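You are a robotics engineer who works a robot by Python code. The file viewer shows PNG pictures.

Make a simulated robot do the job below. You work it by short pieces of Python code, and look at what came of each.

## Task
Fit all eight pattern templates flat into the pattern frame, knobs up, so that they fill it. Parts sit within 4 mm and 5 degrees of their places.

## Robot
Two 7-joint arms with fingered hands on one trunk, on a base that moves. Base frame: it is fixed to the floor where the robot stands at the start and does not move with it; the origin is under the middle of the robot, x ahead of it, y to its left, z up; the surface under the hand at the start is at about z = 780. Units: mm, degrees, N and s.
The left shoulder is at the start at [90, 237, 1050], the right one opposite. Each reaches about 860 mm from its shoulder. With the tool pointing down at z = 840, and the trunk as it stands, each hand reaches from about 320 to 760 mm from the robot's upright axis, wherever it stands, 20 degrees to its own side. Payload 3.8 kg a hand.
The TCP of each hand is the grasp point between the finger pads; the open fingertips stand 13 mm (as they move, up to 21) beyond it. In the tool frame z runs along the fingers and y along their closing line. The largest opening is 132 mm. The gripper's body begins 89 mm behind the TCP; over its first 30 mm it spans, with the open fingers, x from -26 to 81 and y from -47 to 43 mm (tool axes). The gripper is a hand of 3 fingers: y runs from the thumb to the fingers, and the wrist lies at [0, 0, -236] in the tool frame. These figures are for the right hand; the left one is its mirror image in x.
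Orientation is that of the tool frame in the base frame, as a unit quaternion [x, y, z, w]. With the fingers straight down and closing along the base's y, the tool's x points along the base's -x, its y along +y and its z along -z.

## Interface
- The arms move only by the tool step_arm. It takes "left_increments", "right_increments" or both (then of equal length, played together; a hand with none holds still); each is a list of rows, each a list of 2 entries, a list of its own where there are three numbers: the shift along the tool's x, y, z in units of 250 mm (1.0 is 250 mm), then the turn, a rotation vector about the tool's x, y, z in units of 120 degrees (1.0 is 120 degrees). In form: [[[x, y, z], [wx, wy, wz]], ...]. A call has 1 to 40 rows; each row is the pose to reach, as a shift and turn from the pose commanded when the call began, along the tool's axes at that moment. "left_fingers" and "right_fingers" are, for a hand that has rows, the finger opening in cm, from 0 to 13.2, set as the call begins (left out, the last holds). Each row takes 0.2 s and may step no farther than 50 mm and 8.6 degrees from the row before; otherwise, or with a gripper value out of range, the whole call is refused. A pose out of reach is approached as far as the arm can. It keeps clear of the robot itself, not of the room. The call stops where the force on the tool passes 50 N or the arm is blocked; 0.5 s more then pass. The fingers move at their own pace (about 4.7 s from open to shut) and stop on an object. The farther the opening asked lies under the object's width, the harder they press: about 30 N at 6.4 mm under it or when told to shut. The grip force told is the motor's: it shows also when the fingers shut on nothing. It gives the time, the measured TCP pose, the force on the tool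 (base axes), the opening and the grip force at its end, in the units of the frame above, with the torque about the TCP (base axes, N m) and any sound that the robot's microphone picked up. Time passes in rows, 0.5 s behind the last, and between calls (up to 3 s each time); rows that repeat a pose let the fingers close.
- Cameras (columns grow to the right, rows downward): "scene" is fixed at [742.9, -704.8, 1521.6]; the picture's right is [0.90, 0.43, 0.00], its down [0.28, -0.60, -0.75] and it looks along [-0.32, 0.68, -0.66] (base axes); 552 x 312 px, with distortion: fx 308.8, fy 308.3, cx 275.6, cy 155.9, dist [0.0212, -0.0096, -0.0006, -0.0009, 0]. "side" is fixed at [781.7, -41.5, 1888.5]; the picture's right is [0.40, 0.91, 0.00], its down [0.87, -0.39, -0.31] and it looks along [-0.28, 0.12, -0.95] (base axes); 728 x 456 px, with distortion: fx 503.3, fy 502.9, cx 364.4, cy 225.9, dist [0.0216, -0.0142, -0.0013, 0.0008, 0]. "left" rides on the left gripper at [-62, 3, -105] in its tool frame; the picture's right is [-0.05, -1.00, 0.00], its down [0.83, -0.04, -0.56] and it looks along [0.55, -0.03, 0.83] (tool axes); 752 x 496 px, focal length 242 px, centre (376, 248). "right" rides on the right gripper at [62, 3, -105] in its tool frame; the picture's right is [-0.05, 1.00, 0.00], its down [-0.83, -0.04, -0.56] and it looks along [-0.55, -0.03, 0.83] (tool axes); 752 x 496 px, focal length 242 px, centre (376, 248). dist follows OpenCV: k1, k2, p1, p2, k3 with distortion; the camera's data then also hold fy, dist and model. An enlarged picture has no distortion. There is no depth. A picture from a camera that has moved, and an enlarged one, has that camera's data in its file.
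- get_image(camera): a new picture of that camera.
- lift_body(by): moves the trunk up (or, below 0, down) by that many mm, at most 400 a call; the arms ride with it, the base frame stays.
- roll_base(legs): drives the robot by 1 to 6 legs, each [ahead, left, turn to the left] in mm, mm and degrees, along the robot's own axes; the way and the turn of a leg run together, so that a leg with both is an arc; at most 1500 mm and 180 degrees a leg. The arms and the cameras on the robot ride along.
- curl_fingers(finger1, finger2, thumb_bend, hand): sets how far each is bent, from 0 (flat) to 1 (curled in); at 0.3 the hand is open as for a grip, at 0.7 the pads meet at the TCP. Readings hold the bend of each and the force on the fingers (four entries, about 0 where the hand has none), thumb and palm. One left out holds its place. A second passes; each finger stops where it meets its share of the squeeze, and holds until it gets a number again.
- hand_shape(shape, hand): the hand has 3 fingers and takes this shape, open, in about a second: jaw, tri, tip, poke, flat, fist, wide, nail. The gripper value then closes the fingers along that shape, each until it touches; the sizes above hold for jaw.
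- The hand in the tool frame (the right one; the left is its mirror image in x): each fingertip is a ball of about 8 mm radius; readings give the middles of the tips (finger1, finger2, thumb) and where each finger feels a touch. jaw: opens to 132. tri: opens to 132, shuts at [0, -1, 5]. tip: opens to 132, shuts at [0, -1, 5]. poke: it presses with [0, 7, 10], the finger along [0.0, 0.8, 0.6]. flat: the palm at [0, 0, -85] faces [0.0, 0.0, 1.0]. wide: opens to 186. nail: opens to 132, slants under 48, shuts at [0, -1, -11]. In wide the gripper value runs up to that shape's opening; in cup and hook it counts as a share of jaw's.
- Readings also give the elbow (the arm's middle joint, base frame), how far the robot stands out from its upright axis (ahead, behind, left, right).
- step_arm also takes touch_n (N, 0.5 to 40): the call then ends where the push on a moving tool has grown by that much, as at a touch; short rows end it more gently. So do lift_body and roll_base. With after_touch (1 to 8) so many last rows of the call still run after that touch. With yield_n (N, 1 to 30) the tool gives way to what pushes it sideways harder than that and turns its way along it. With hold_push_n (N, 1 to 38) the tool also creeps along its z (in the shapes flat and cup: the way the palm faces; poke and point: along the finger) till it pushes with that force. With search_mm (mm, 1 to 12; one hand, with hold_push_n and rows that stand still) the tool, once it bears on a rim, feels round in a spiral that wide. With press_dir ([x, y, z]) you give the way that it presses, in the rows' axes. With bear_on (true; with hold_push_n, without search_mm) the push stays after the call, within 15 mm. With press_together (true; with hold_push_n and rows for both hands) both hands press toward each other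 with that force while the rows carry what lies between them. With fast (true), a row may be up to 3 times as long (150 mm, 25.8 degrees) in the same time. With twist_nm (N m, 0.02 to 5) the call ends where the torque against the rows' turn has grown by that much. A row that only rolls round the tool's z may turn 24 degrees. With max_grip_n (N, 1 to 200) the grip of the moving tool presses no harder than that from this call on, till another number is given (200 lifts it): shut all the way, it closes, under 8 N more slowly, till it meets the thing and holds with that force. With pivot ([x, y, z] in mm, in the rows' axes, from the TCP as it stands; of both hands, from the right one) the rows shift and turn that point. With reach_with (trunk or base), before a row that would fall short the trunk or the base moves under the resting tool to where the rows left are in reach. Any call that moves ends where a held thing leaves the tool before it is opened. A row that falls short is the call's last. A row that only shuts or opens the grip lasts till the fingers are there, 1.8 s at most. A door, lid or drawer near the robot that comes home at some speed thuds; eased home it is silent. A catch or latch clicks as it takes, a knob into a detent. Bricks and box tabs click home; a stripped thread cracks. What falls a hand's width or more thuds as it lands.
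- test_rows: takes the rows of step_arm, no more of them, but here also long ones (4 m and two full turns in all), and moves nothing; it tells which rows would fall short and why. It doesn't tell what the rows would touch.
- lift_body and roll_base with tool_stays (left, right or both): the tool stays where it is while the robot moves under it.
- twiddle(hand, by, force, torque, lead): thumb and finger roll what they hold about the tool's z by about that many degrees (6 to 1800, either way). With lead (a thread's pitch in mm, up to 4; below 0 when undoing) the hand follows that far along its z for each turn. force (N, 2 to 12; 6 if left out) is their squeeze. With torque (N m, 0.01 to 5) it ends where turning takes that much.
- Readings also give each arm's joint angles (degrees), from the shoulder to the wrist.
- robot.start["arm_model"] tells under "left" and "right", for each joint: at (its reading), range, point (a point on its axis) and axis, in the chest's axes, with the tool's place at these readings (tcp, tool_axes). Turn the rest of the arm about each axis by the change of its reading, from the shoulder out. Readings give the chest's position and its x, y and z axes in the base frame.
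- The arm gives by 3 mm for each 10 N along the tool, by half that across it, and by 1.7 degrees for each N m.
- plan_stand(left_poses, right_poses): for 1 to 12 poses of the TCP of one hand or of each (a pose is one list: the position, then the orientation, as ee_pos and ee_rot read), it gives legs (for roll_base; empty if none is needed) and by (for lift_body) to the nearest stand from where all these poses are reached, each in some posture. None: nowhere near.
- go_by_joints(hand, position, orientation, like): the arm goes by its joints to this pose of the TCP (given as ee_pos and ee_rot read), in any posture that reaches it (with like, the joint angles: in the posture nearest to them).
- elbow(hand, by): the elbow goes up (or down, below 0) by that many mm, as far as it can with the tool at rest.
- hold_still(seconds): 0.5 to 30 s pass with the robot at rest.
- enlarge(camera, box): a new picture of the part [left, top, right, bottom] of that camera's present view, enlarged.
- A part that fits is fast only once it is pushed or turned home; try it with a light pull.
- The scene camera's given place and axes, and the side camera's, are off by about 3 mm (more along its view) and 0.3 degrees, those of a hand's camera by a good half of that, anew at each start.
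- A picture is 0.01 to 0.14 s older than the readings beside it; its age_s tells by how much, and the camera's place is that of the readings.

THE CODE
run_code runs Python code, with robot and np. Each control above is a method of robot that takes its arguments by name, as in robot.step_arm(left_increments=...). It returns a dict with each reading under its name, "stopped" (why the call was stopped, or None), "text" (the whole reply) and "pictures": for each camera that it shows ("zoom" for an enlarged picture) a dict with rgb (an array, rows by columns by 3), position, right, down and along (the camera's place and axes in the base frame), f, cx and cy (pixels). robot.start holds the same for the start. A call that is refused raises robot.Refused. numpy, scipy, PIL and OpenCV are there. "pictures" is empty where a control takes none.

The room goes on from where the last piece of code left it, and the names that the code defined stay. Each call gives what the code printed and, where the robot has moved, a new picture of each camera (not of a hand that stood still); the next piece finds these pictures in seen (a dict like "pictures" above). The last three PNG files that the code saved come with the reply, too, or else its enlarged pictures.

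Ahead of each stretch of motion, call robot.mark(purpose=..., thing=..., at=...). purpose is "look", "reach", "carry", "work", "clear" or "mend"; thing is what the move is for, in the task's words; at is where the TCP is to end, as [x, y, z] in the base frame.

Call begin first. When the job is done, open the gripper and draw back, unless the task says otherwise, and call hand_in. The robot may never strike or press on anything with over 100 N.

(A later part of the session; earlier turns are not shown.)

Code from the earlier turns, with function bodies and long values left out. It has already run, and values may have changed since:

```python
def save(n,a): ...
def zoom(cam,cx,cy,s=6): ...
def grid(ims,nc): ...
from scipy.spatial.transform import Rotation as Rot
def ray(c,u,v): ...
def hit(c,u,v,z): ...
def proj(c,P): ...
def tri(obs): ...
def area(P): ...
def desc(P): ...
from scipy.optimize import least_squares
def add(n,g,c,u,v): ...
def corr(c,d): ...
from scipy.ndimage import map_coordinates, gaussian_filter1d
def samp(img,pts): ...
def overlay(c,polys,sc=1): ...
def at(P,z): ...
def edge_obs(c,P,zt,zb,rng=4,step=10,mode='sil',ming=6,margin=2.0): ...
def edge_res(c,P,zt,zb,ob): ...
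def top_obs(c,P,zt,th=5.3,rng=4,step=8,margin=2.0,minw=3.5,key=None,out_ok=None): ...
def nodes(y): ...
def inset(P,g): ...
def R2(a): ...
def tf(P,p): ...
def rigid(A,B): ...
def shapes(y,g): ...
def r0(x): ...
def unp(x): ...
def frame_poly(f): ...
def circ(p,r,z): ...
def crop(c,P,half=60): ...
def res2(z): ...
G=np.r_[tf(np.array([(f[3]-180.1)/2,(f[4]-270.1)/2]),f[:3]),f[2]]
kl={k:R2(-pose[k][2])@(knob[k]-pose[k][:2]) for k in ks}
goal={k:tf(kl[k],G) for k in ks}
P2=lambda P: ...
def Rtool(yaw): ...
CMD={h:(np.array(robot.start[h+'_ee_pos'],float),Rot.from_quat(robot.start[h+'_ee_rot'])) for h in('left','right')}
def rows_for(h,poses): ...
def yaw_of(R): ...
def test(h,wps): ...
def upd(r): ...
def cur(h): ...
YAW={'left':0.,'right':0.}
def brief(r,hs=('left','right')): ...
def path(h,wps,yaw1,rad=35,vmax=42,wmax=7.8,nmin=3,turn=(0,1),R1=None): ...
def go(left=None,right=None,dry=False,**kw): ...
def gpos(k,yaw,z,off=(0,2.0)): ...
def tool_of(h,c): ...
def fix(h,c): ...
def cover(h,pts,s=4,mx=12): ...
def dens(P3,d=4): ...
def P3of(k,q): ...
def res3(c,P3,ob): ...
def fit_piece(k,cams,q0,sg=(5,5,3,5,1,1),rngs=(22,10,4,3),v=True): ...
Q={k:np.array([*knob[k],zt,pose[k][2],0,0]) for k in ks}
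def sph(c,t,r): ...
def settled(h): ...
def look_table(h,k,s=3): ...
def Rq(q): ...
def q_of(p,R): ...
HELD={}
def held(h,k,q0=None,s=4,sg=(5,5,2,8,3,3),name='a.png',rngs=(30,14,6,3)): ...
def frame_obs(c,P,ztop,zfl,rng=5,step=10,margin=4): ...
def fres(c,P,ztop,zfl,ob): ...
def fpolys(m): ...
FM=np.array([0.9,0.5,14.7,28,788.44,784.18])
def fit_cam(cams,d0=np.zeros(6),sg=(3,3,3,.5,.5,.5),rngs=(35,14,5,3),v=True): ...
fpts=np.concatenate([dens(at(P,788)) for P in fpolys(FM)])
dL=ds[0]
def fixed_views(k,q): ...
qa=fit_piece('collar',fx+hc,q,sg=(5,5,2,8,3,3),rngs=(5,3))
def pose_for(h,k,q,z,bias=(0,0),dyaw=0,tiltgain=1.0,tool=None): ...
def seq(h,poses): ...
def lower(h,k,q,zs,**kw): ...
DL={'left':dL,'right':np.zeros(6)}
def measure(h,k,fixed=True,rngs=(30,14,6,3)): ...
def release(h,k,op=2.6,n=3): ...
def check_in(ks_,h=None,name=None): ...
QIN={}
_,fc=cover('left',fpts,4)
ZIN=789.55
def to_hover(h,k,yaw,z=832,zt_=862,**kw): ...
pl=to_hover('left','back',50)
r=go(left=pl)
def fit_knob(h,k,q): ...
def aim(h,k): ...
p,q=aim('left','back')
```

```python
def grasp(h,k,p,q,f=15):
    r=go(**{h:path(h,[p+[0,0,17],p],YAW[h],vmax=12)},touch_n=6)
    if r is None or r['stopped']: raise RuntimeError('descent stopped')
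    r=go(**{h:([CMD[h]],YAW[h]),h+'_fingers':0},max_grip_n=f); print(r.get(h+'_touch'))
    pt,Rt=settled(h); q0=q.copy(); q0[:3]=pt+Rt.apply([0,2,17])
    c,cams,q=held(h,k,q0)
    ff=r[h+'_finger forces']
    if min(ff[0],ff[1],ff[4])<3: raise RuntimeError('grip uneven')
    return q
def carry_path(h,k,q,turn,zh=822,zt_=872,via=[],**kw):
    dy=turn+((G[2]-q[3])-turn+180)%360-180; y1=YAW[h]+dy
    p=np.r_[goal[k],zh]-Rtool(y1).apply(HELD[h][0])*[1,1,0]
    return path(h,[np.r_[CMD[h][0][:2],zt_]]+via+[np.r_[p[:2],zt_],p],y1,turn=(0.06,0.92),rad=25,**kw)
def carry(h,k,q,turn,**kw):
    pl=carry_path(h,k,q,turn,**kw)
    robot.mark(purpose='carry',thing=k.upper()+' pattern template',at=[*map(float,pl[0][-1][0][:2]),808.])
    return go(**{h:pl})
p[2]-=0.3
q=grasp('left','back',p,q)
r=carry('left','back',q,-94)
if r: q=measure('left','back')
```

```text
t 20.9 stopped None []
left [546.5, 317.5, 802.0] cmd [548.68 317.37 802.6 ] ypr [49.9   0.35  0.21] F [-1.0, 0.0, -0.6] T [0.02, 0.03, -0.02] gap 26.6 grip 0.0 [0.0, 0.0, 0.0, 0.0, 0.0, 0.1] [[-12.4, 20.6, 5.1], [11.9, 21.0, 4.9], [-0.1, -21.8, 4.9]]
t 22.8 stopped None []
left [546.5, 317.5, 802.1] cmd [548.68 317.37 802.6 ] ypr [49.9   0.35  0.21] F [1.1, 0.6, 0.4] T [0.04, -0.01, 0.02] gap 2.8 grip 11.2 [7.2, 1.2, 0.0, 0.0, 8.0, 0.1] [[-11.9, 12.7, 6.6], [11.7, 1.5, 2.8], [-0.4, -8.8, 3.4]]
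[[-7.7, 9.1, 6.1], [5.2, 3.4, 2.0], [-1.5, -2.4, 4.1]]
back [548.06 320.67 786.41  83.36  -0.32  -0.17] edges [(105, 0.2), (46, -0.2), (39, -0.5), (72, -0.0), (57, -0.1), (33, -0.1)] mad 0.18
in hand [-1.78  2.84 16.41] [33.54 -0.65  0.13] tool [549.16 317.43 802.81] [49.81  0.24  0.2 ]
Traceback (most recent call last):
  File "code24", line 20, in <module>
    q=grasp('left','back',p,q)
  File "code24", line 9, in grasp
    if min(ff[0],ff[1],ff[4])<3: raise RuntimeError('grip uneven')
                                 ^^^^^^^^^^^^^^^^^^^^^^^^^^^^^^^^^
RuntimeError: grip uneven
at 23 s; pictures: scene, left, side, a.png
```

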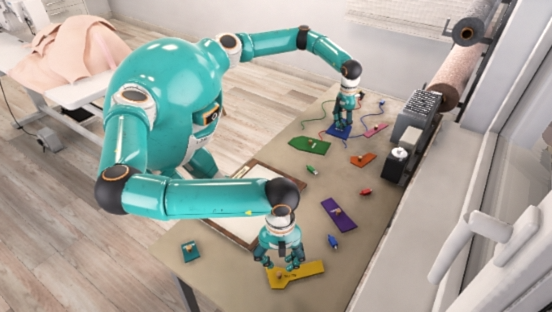

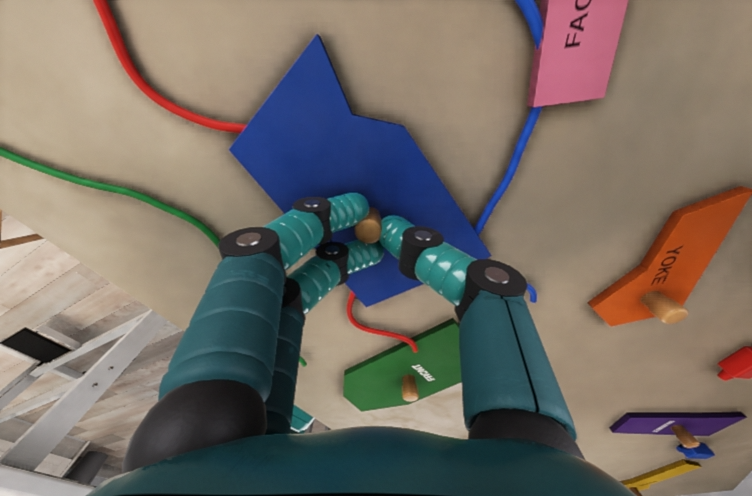

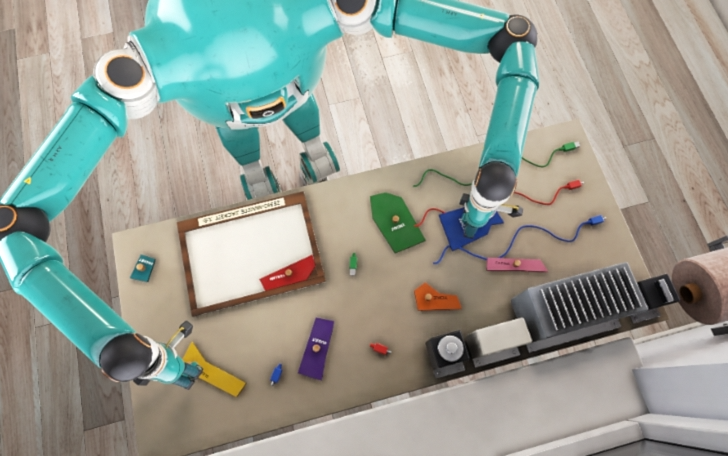

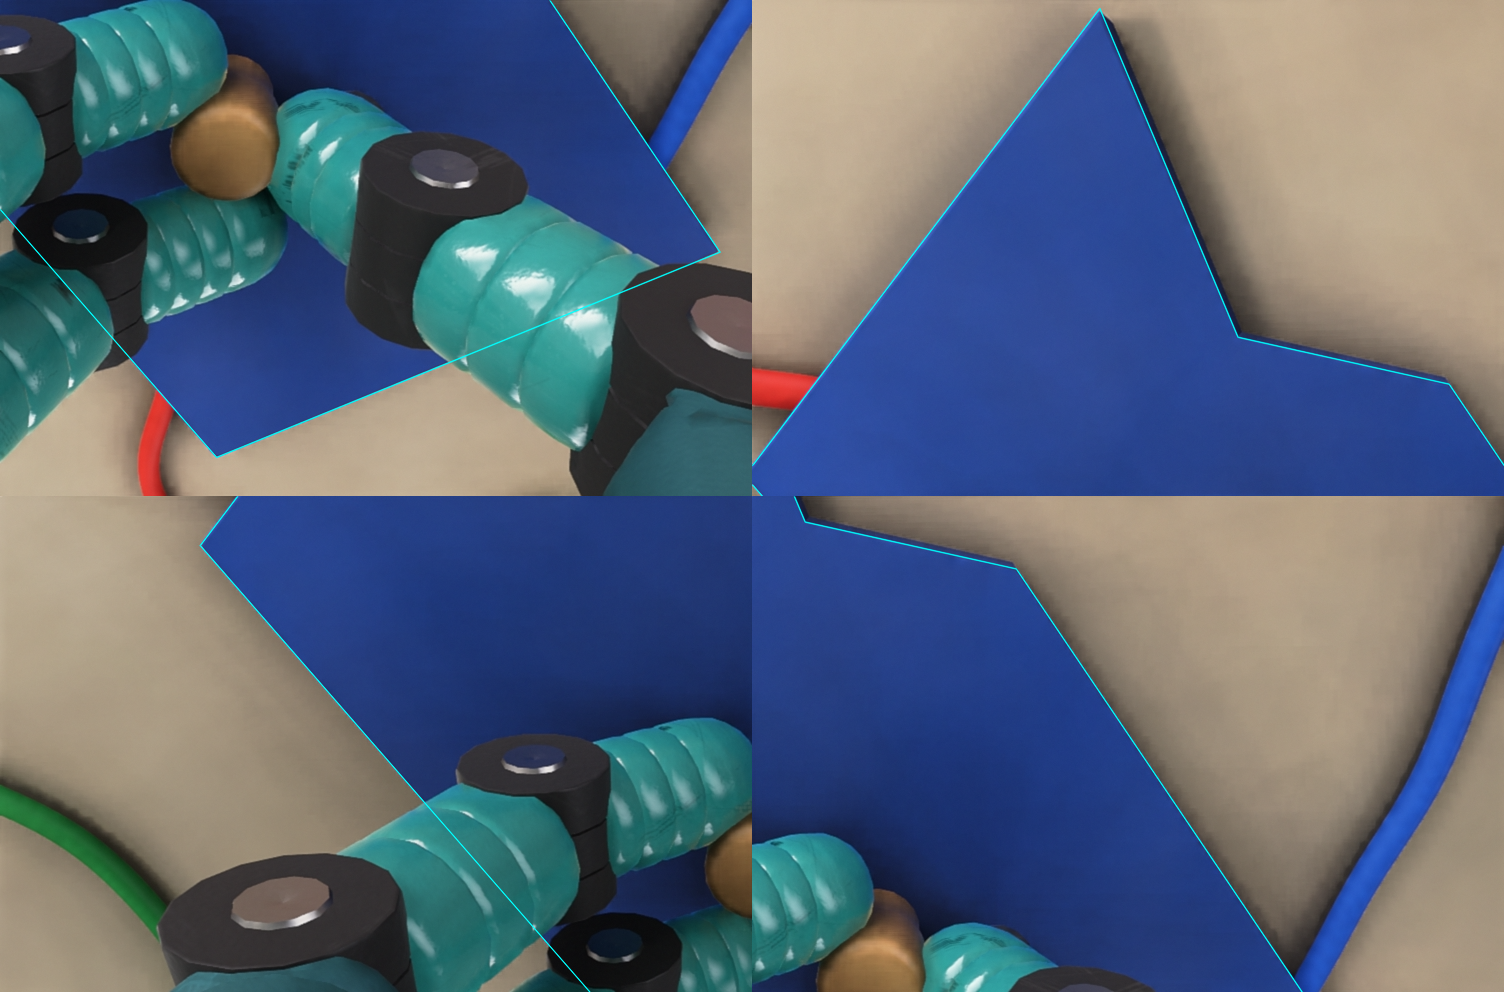

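```python
qq=fit_piece('back',fixed_views('back',Q['back']),Q['back'],sg=(5,5,1,5,.3,.3),rngs=(12,5,3)); print(Q['back'])
r=carry('left','back',q,-94)
if r: q=measure('left','back')
```

```text
back [546.21 323.04 783.57  83.28  -0.11   0.03] edges [(0, None), (10, 0.2), (0, None), (13, -0.0), (29, 0.1), (17, 0.0)] mad 0.11
[547.48 323.03 783.54  84.8    0.     0.  ]
t 26.6 stopped None []
left [394.8, -69.1, 822.6] cmd [395.27 -67.46 822.  ] ypr [-43.69   0.06   0.15] F [-0.4, -0.5, 0.5] T [-0.01, -0.04, 0.01] gap 0.8 grip 13.7 [10.0, 0.1, 0.0, 0.0, 11.7, 0.0] [[-11.9, 12.7, 6.6], [11.3, 0.9, 1.3], [-0.1, -8.4, 3.7]]
back [397.57 -68.41 805.4  -12.74  -0.83   4.35] edges [(98, 0.1), (44, -0.2), (35, -0.8), (69, 0.1), (65, -0.0), (34, -0.0)] mad 0.19
in hand [-1.07  3.02 16.36] [30.98 -3.68  2.63] tool [394.69 -69.87 821.75] [-43.72  -0.09   0.01]
cam [ 0.99  1.74 -0.85  0.13  0.1  -0.15] [(0, None), (0, None), (0, None), (0, None), (189, -0.0), (196, 0.0), (151, -0.0), (5, -0.0), (0, None)] mad 0.08
back [398.41 -66.3  804.84 -12.94  -0.78   4.34] edges [(115, 0.0), (46, 0.1), (54, -1.3), (111, -0.2), (80, -0.0), (50, -0.0)] mad 0.18
>> off (u,v) [-0.16  0.32] dz 15.29 dyaw -3.98 tilt [-0.78  4.34] corner dz [21.09 14.21 12.53 10.55  9.48 18.34]
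at 27 s; pictures: scene, left, side, a.png
```

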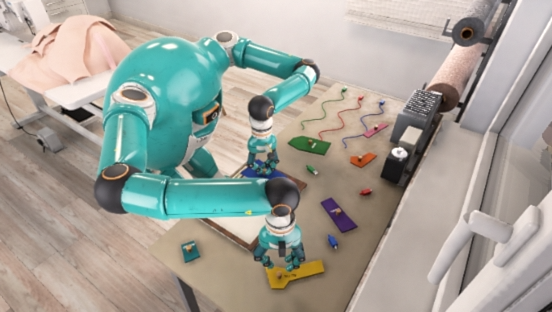

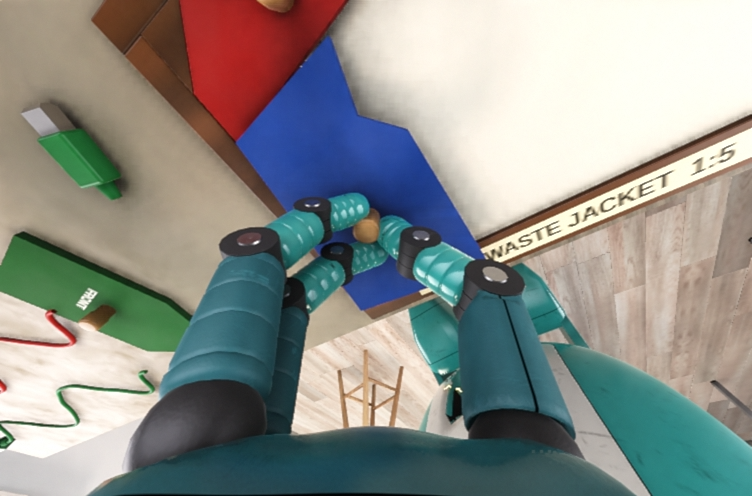

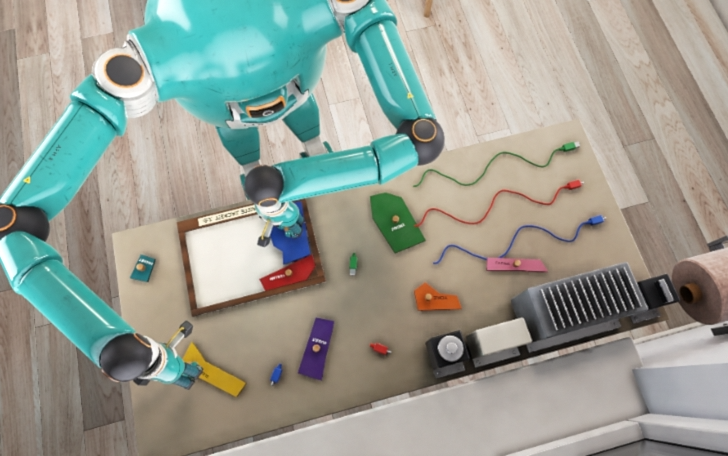

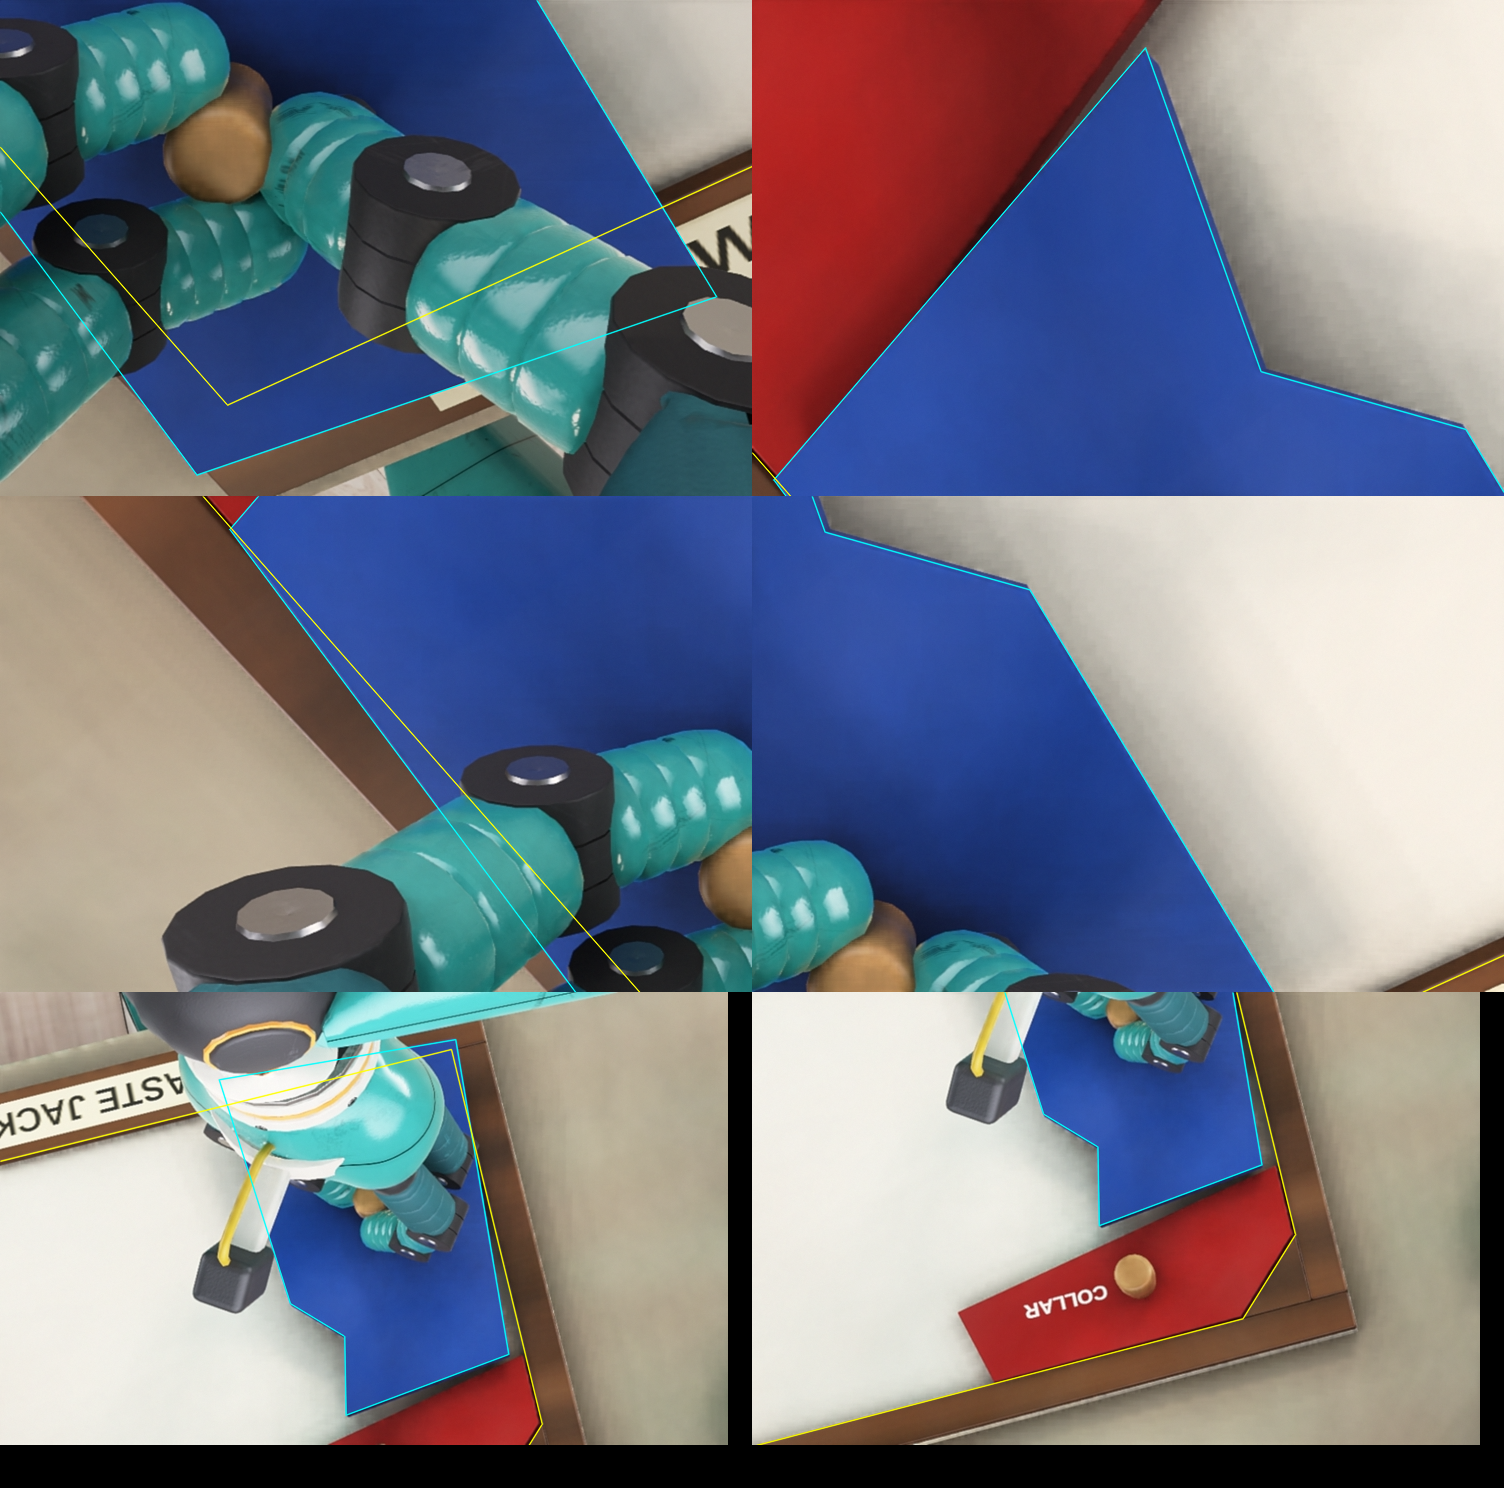

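```python
def fit_cam2(cams,d0,sg=(3,3,3,.5,.5,.5),v=True):
    d,_=fit_cam(cams,d0=d0,rngs=(35,14,6),v=False); Ps=fpolys(FM); PP=[(k,P3of(k,q)) for k,q in QIN.items()]
    for rg in(5,3):
        ob=[[frame_obs(corr(c,d),P,FM[4],FM[5],rng=rg) for P in Ps]+[top_obs(corr(c,d),P,None,th=5,rng=rg+2,key=k,step=16) for k,P in PP] for c in cams]
        def rs(d):
            out=[]
            for c,o in zip(cams,ob):
                cc=corr(c,d); out+=[fres(cc,P,FM[4],FM[5],oo) for P,oo in zip(Ps,o[:2])]+[0.4*res3(cc,P,oo) for (k,P),oo in zip(PP,o[2:])]
            return np.concatenate(out)
        d=least_squares(lambda d:np.concatenate([rs(d)]+[(d-d0)/np.array(sg)*.25]*16),d,loss='cauchy',f_scale=1).x
    r=rs(d); e=np.concatenate([oo[:,0]+5*j if j<2 else np.full(len(oo),7+j) for o in ob for j,oo in enumerate(o)])
    if v: print('cam',d,[(int((e==i).sum()),round(float(np.median(r[e==i])),1) if (e==i).any() else None) for i in range(9+len(PP))],'mad %.2f'%np.median(np.abs(r)))
    return d
def measure(h,k,fixed=True,rngs=(30,14,6,3)):
    c,cams,q=held(h,k,name=None,rngs=rngs)
    _,fc=cover(h,np.concatenate([fpts]+[dens(P3of(j,qq)) for j,qq in QIN.items()]),4,mx=14); d=fit_cam2(fc,DL[h]); DL[h]=d
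    hc=[corr(z,d) for z in cams]; cp=c['position']; Rd=Rot.from_rotvec(np.radians(d[3:]))
    q=q_of(cp+d[:3]+Rd.apply(q[:3]-cp),Rd*Rq(q))
    fx=fixed_views(k,q) if fixed else []
    q=fit_piece(k,hc+fx,q,sg=(5,5,2,8,3,3),rngs=(5,3))
    print('>> off (u,v)',R2(-G[2])@(q[:2]-goal[k]),'dz %.2f dyaw %.2f'%(q[2]-ZIN,(q[3]-G[2]+180)%360-180),'tilt',q[4:],'corner dz',P3of(k,q)[:,2]-ZIN)
    save('a.png',grid([overlay(z,[(P3of(k,q),(0,255,255))]+[(at(fpolys(FM)[0],FM[4]),(255,255,0))]) for z in (hc[:3]+fx)[:4]],2))
    return q
r=go(left=lower('left','back',q,[803,800,797.5],bias=(0,0.1)),touch_n=3)
q=measure('left','back')
```

```text
t 27.6 stopped None []
left [393.8, -67.6, 814.7] cmd [394.28 -68.2  814.38] ypr [-39.63  -4.34   0.87] F [0.2, -1.3, -0.3] T [0.0, -0.02, 0.02] gap 0.8 grip 13.8 [10.0, 0.0, 0.1, 0.0, 11.9, 0.0] [[-11.9, 12.7, 6.6], [11.3, 0.9, 1.3], [-0.1, -8.4, 3.7]]
back [397.43 -67.28 797.71  -8.81  -0.21   0.16] edges [(101, 0.1), (0, None), (34, -0.6), (68, -0.0), (64, 0.0), (34, -0.0)] mad 0.14
in hand [-1.1   3.07 16.43] [30.97 -3.63  2.78] tool [393.4  -69.17 813.86] [-39.74  -4.3    0.8 ]
cam [ 1.02  2.41 -1.59 -0.04  0.04  0.13] [(0, None), (0, None), (0, None), (0, None), (151, 0.1), (158, 0.1), (165, -0.2), (0, None), (0, None), (120, -0.3)] mad 0.17
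back [398.22 -65.06 796.2   -8.71  -0.35   0.13] edges [(124, 0.1), (0, None), (52, -0.8), (110, -0.0), (79, 0.1), (49, -0.1)] mad 0.13
>> off (u,v) [-0.54  1.51] dz 6.65 dyaw 0.25 tilt [-0.35  0.13] corner dz [7.05 6.84 6.7  6.69 6.3  6.47]
at 28 s; pictures: scene, left, side, a.png
```

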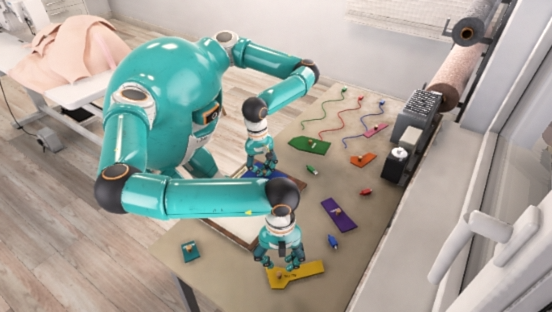

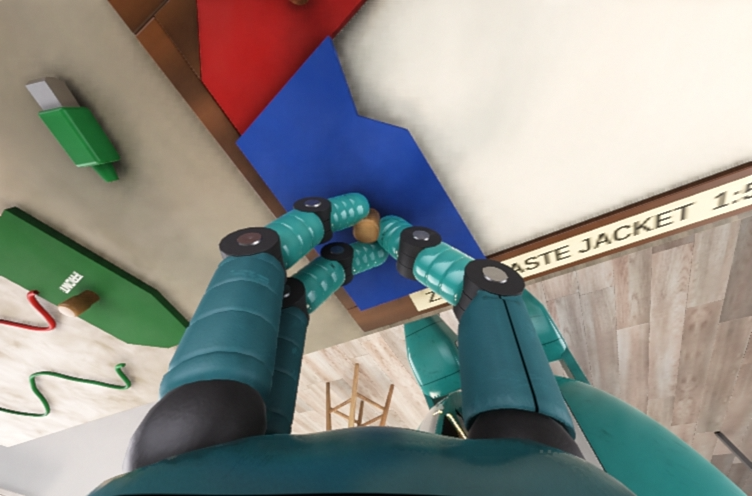

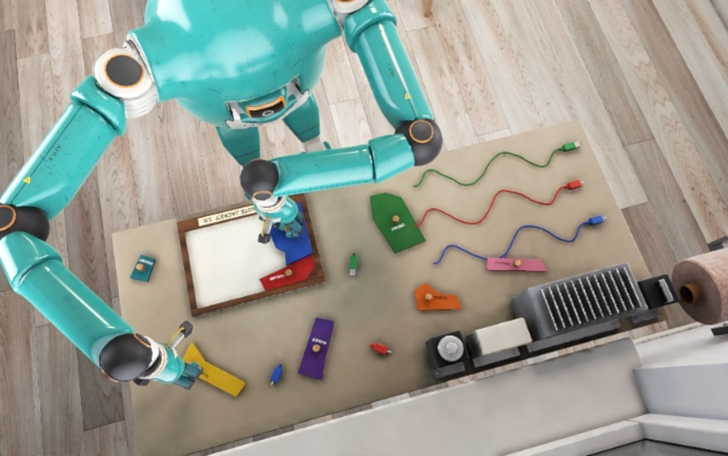

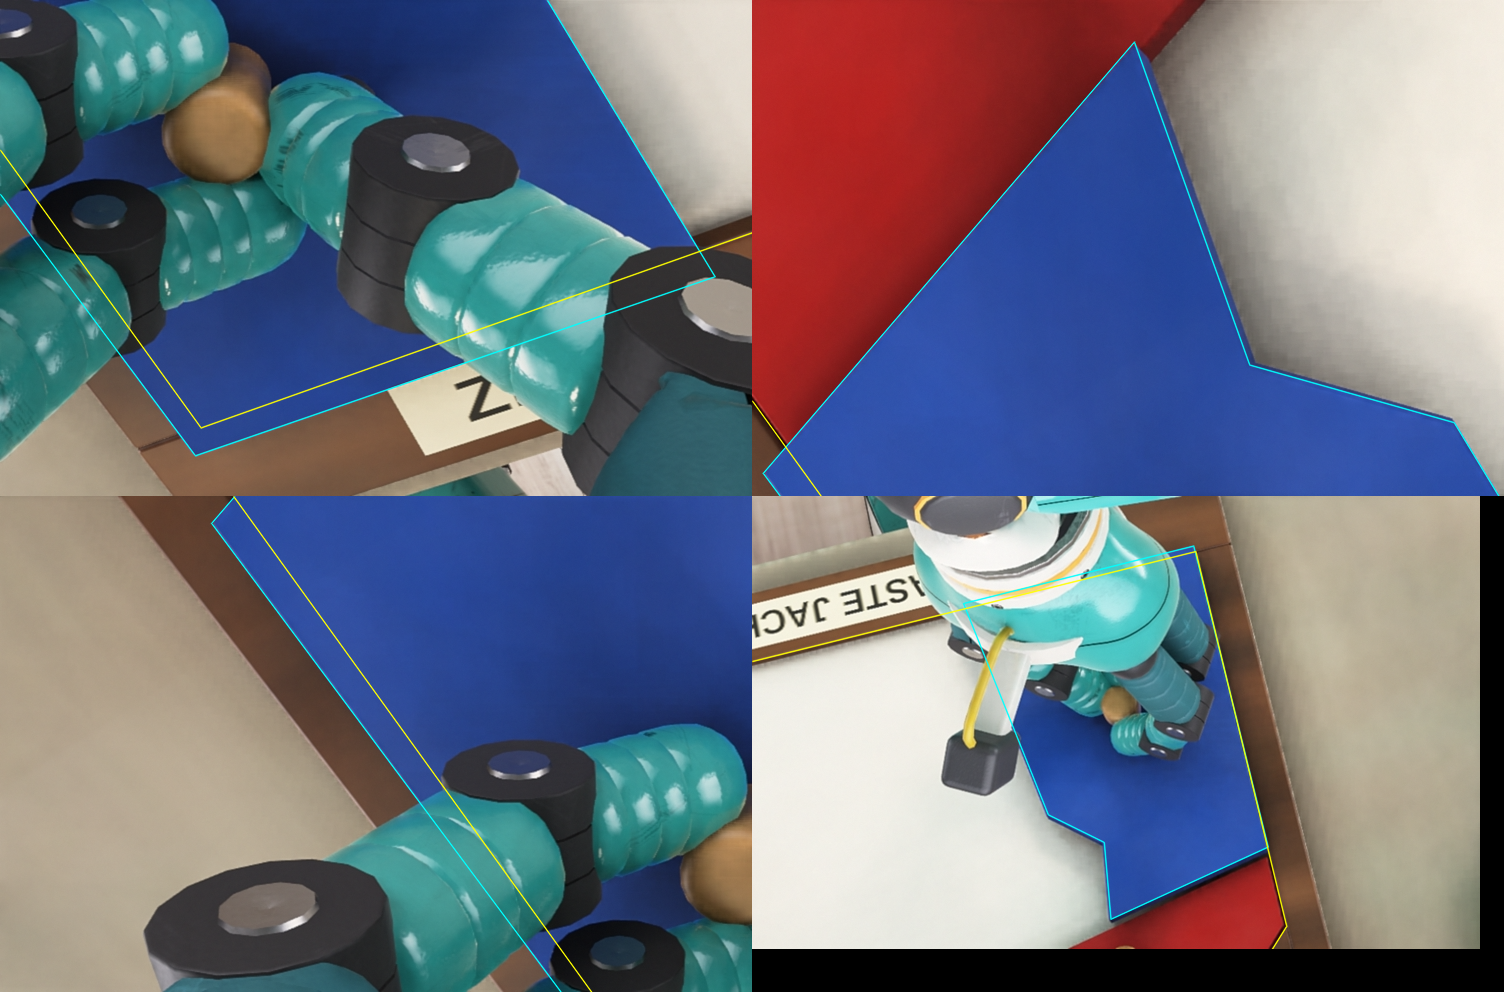

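```python
r=go(left=lower('left','back',q,[796.1,795.2,793.6,792,790.7,789.7,789.1],bias=(0,0.1)),touch_n=3)
q=measure('left','back')
```

```text
t 29.3 stopped None []
left [395.7, -69.0, 807.8] cmd [394.56 -69.75 807.26] ypr [-39.73  -4.09   1.2 ] F [0.1, 0.6, 3.4] T [0.0, -0.01, 0.02] gap 0.8 grip 14.3 [10.2, 0.0, 0.0, 0.0, 12.5, 0.0] [[-11.9, 12.7, 6.6], [11.3, 0.9, 1.3], [-0.1, -8.4, 3.7]]
back [398.65 -67.8  790.71  -8.8    0.23   0.14] edges [(19, 0.2), (0, None), (36, -0.1), (68, 0.0), (64, 0.0), (35, 0.0)] mad 0.08
in hand [-1.12  3.09 16.42] [30.92 -3.67  2.8 ] tool [394.58 -69.82 806.82] [-39.69  -4.36   1.27]
cam [ 0.53  0.58 -1.08  0.03  0.15 -0.08] [(0, None), (0, None), (0, None), (0, None), (174, -0.0), (211, 0.0), (192, -0.1), (0, None), (0, None), (144, 0.4)] mad 0.11
back [398.84 -67.08 789.89  -8.96   0.     0.17] edges [(28, 0.4), (46, 0.2), (54, -0.2), (110, -0.1), (76, -0.0), (48, -0.1)] mad 0.18
>> off (u,v) [ 0.38 -0.39] dz 0.34 dyaw 0.00 tilt [0.   0.17] corner dz [0.54 0.27 0.21 0.13 0.14 0.51]
at 29 s; pictures: scene, left, side, a.png
```

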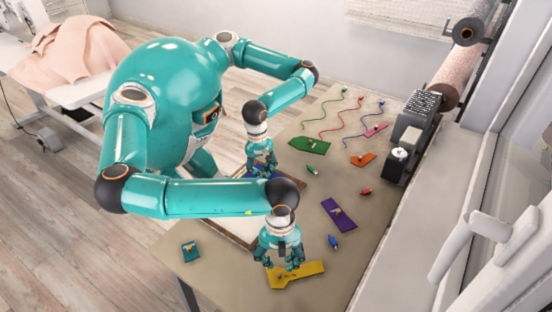

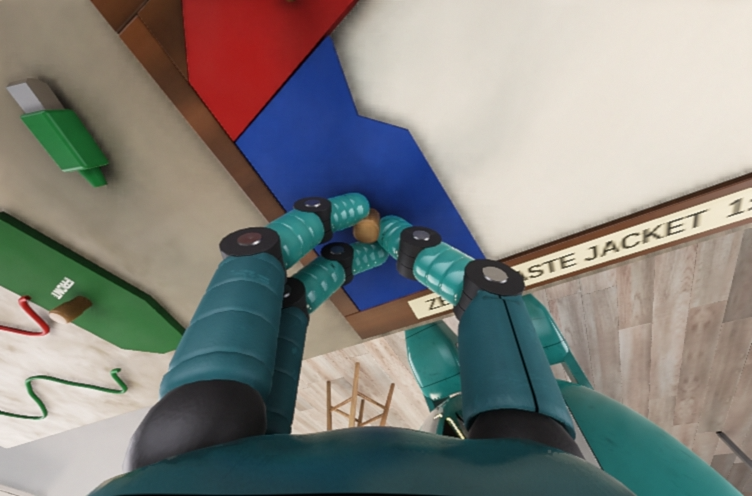

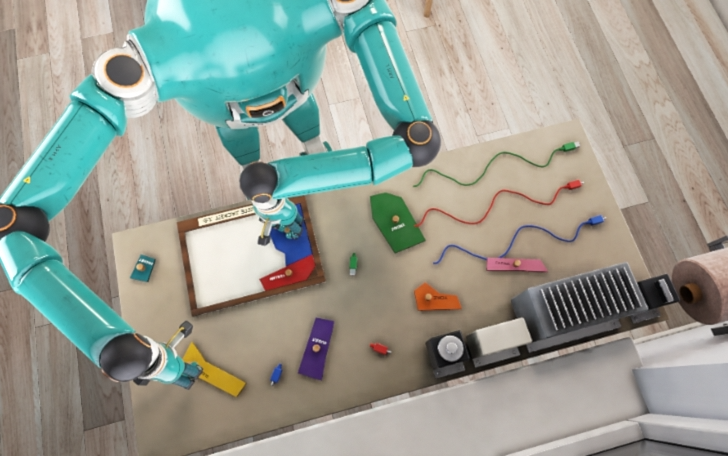

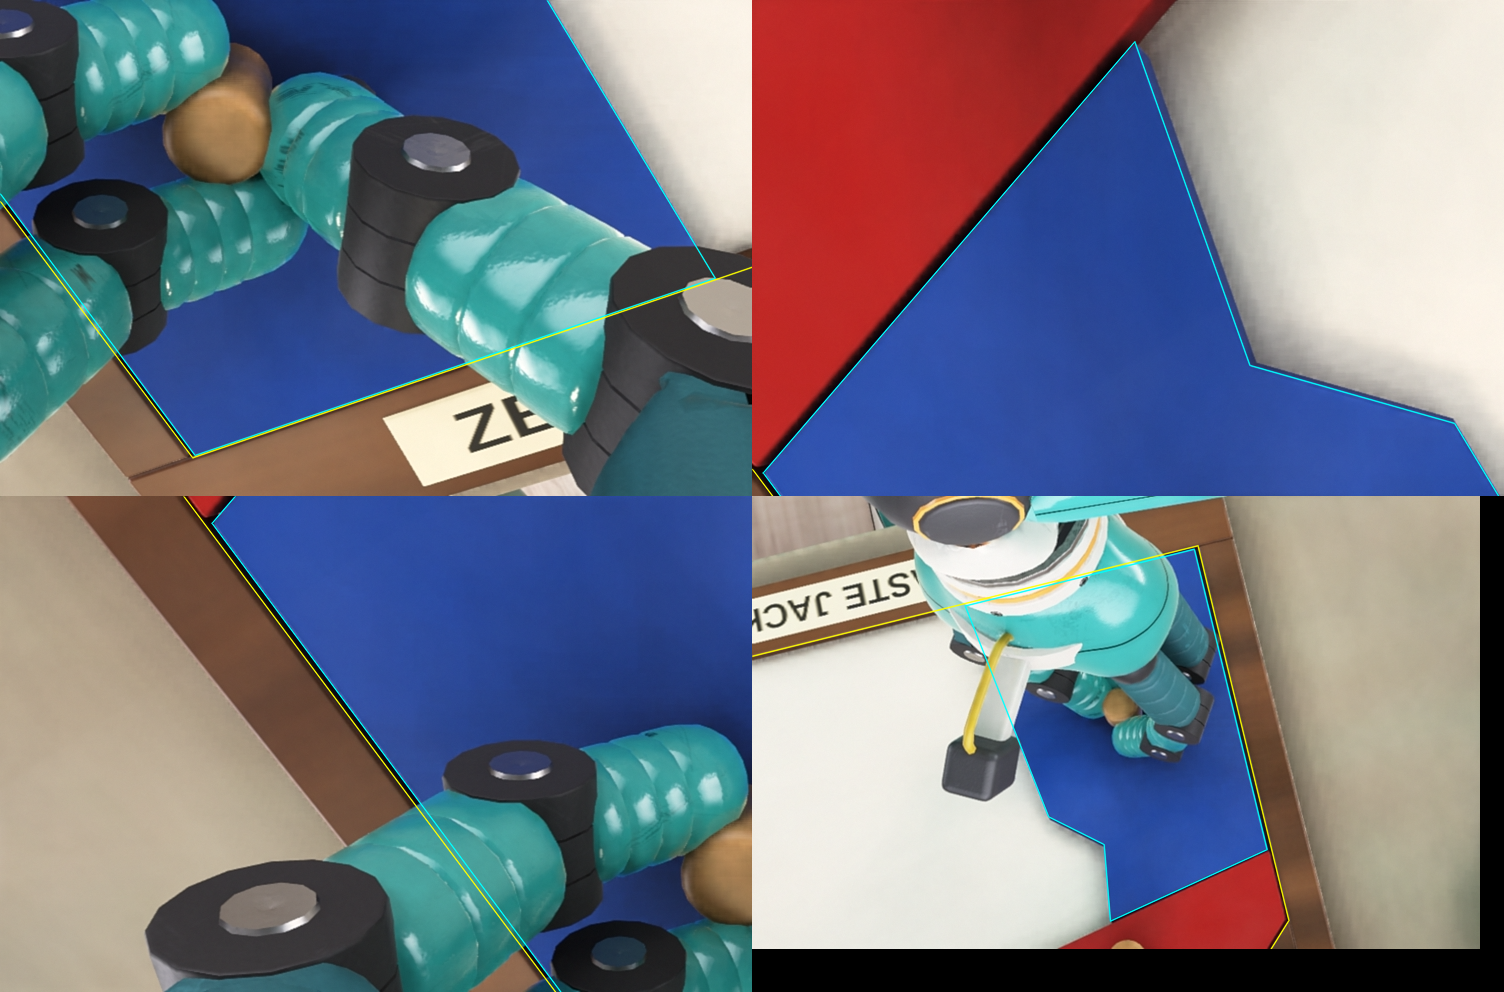

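```python
r=go(left=lower('left','back',q,[q[2]+0.5],bias=(0.0,0.8),tiltgain=0))
def release(h,k,op=2.6):
    robot.mark(purpose='clear',thing=k.upper()+' pattern template',at=list(map(float,CMD[h][0]+[0,0,40])))
    return go(**{h:([CMD[h]],YAW[h]),h+'_fingers':op})
r=release('left','back')
pR,qR=aim('right','sleeve')
pl=to_hover('left','front',-70)
robot.mark(purpose='reach',thing='SLEEVE pattern template (left hand on to the FRONT template)',at=list(map(float,pR)))
r=go(left=pl,right=path('right',[pR+[0,0,20],pR+[0,0,3]],YAW['right'],nmin=len(pl[0])))
check_in(['collar','back'])
p,q=aim('right','sleeve')
```

```text
t 29.9 stopped None []
left [394.4, -67.7, 807.7] cmd [394.36 -68.52 807.76] ypr [-39.73  -4.09   1.2 ] F [0.5, 0.6, 0.5] T [-0.01, -0.02, 0.01] gap 0.0 grip 15.7 [10.6, 0.0, 0.0, 0.0, 12.8, 0.0] [[-11.9, 12.7, 6.6], [12.2, 0.1, 1.8], [-0.1, -8.4, 3.7]]
t 31.4 stopped None []
left [394.3, -67.6, 808.0] cmd [394.36 -68.52 807.76] ypr [-39.73  -4.09   1.2 ] F [0.4, 0.6, 2.3] T [-0.01, 0.0, -0.04] gap 30.6 grip 0.1 [0.0, 0.0, 0.0, 0.0, 2.0, 0.1] [[-12.0, 21.0, 5.3], [12.1, 22.1, 4.9], [0.2, -25.1, 3.8]]
sleeve [ 587.88 -358.74  783.68 -148.05    0.45    0.37] edges [(12, 0.1), (7, -0.3), (40, -0.3), (18, 0.1), (56, -0.1), (28, 0.0), (31, 0.1)] mad 0.14
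knob [ 588.12 -359.19] r 6.92 vs model [ 0.24 -0.45] mad 0.03
delta [ -2.9   -1.54 -49.28] to [ 585.87 -361.73  800.72]
t 34.1 stopped None []
left [470.5, 166.8, 832.8] cmd [470.84 167.72 832.  ] ypr [-69.64   0.04  -0.25] F [-0.1, -0.4, 0.7] T [0.01, 0.03, 0.01] gap 25.0 grip 0.0 [0.1, 0.1, 0.0, 0.0, 0.0, 0.0] [[-12.0, 21.0, 5.3], [11.6, 21.2, 4.6], [0.2, -22.1, 4.8]]
right [585.9, -361.2, 805.6] cmd [ 585.87 -361.73  803.72] ypr [-58.82  -0.21   0.14] F [-0.1, -1.2, -0.8] T [0.02, 0.01, 0.02] gap 25.0 grip 0.1 [0.1, 0.0, 0.0, 0.0, 0.0, 0.0] [[12.0, 21.2, 5.5], [-11.8, 20.9, 5.8], [-0.1, -22.1, 4.4]]
collar off [0.57 0.01] dz 0.04 dyaw 0.35 [0.01 0.  ]
back off [-0.16  0.83] dz 0.17 dyaw -0.00 [0.01 0.04]
sleeve [ 589.03 -358.52  784.66 -148.09    0.39    0.58] edges [(15, 0.1), (2, -0.4), (62, -0.1), (23, 0.2), (110, -0.1), (37, 0.0), (28, 0.1)] mad 0.11
knob [ 589.27 -359.17] r 6.86 vs model [ 0.24 -0.65] mad 0.03
delta [ 1.8   0.12 -2.29] to [ 587.67 -361.61  801.42]
at 34 s; pictures: scene, right, left, side, a.png
```

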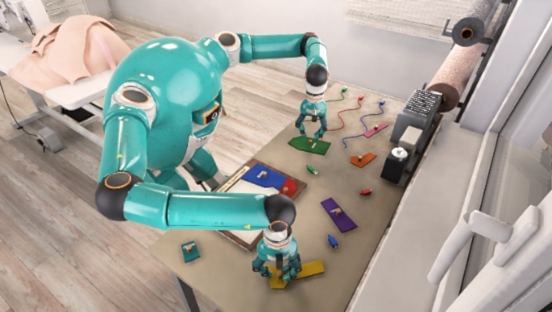

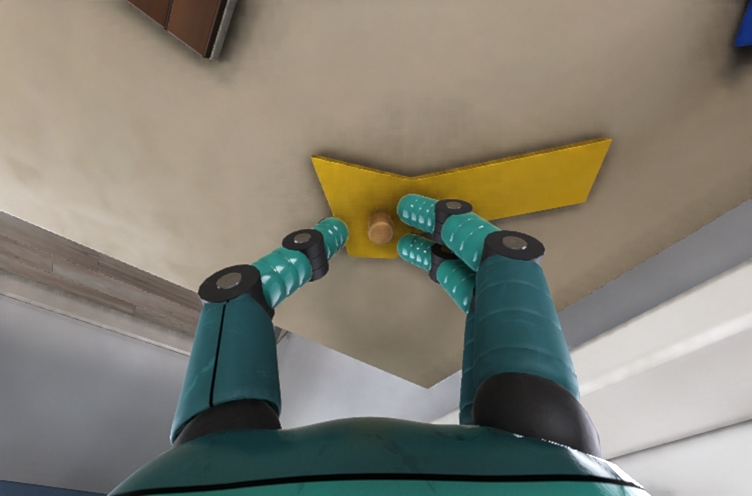

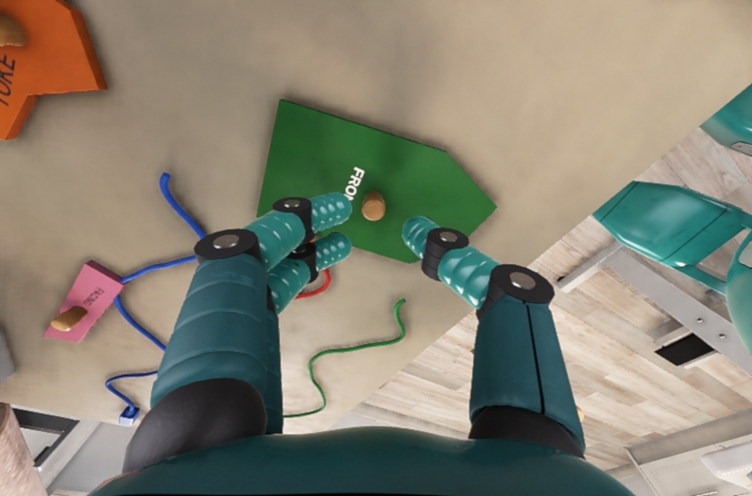

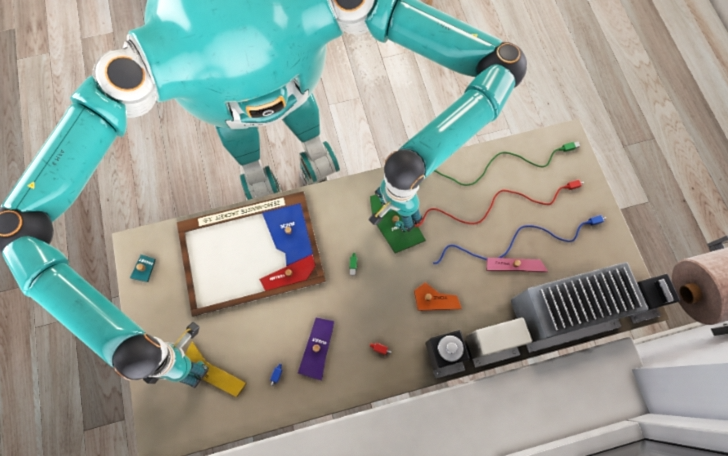

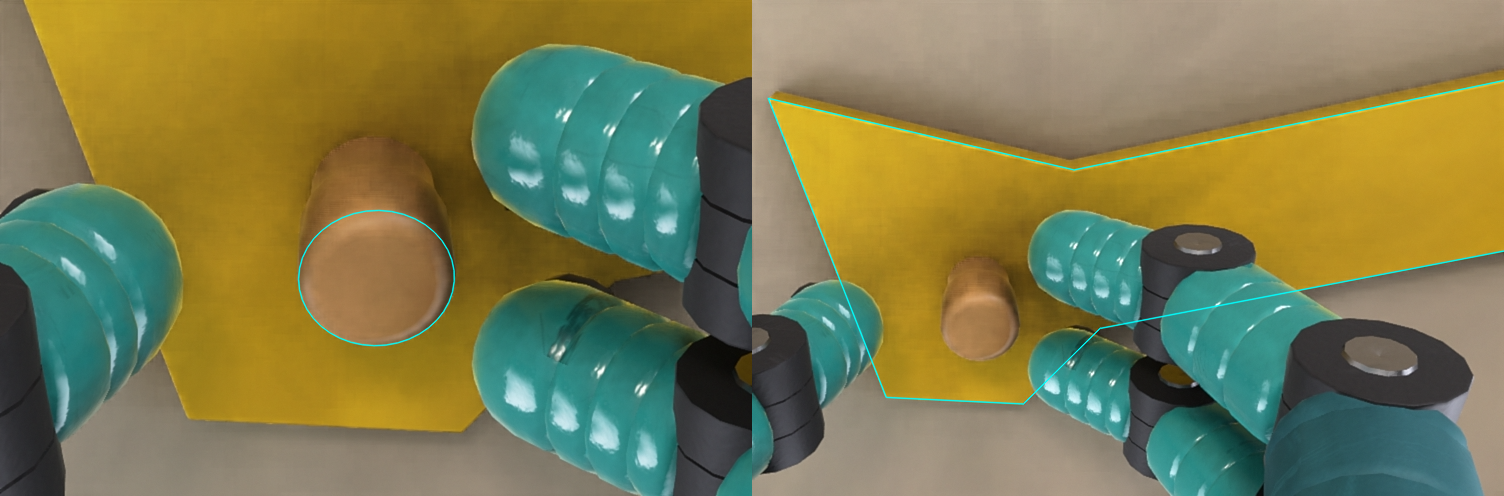

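```python
def close_on(h,k,p,q,f=18):
    r=go(**{h:([(p,CMD[h][1])]*4,YAW[h]),h+'_fingers':0},max_grip_n=f); print(r.get(h+'_touch'))
    pt,Rt=settled(h); q0=q.copy(); q0[:3]=pt+Rt.apply([0,2,16.5])
    c,cams,q=held(h,k,q0); ff=r[h+'_finger forces']
    return q,min(ff[0],ff[1],ff[4])>3
q,ok=close_on('right','sleeve',p,q)
print(ok)
go(right=carry_path('right','sleeve',q,139,zh=826),dry=True)
```

```text
t 35.4 stopped None []
right [590.4, -361.8, 803.3] cmd [ 587.67 -361.61  801.42] ypr [-58.82  -0.21   0.14] F [-0.4, -0.4, 0.6] T [0.04, -0.01, 0.0] gap 3.2 grip 12.6 [7.6, 5.0, 0.0, 0.0, 9.5, 0.0] [[11.2, 9.1, 5.6], [-11.4, 5.6, 4.3], [-0.9, -10.1, 4.3]]
[[6.9, 6.9, 4.8], [-5.4, 4.9, 3.8], [0.8, -3.8, 3.5]]
sleeve [ 587.62 -359.46  784.32 -147.83    0.08    0.9 ] edges [(13, 0.1), (1, -0.7), (64, -0.1), (31, 0.1), (114, -0.0), (50, -0.0), (35, 0.0)] mad 0.13
in hand [ 0.71  1.44 16.44] [-88.89  -0.91   0.42] tool [ 586.72 -360.87  800.76] [-58.93  -0.09   0.2 ]
True
NOT MOVED 22 every row is in reach
right fingertips at the last pose, as now bent (base frame): [[437.0, -133.0, 822.0], [444.0, -110.0, 823.0], [458.0, -125.0, 824.0]]
at 35 s; pictures: scene, right, side, a.png
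```

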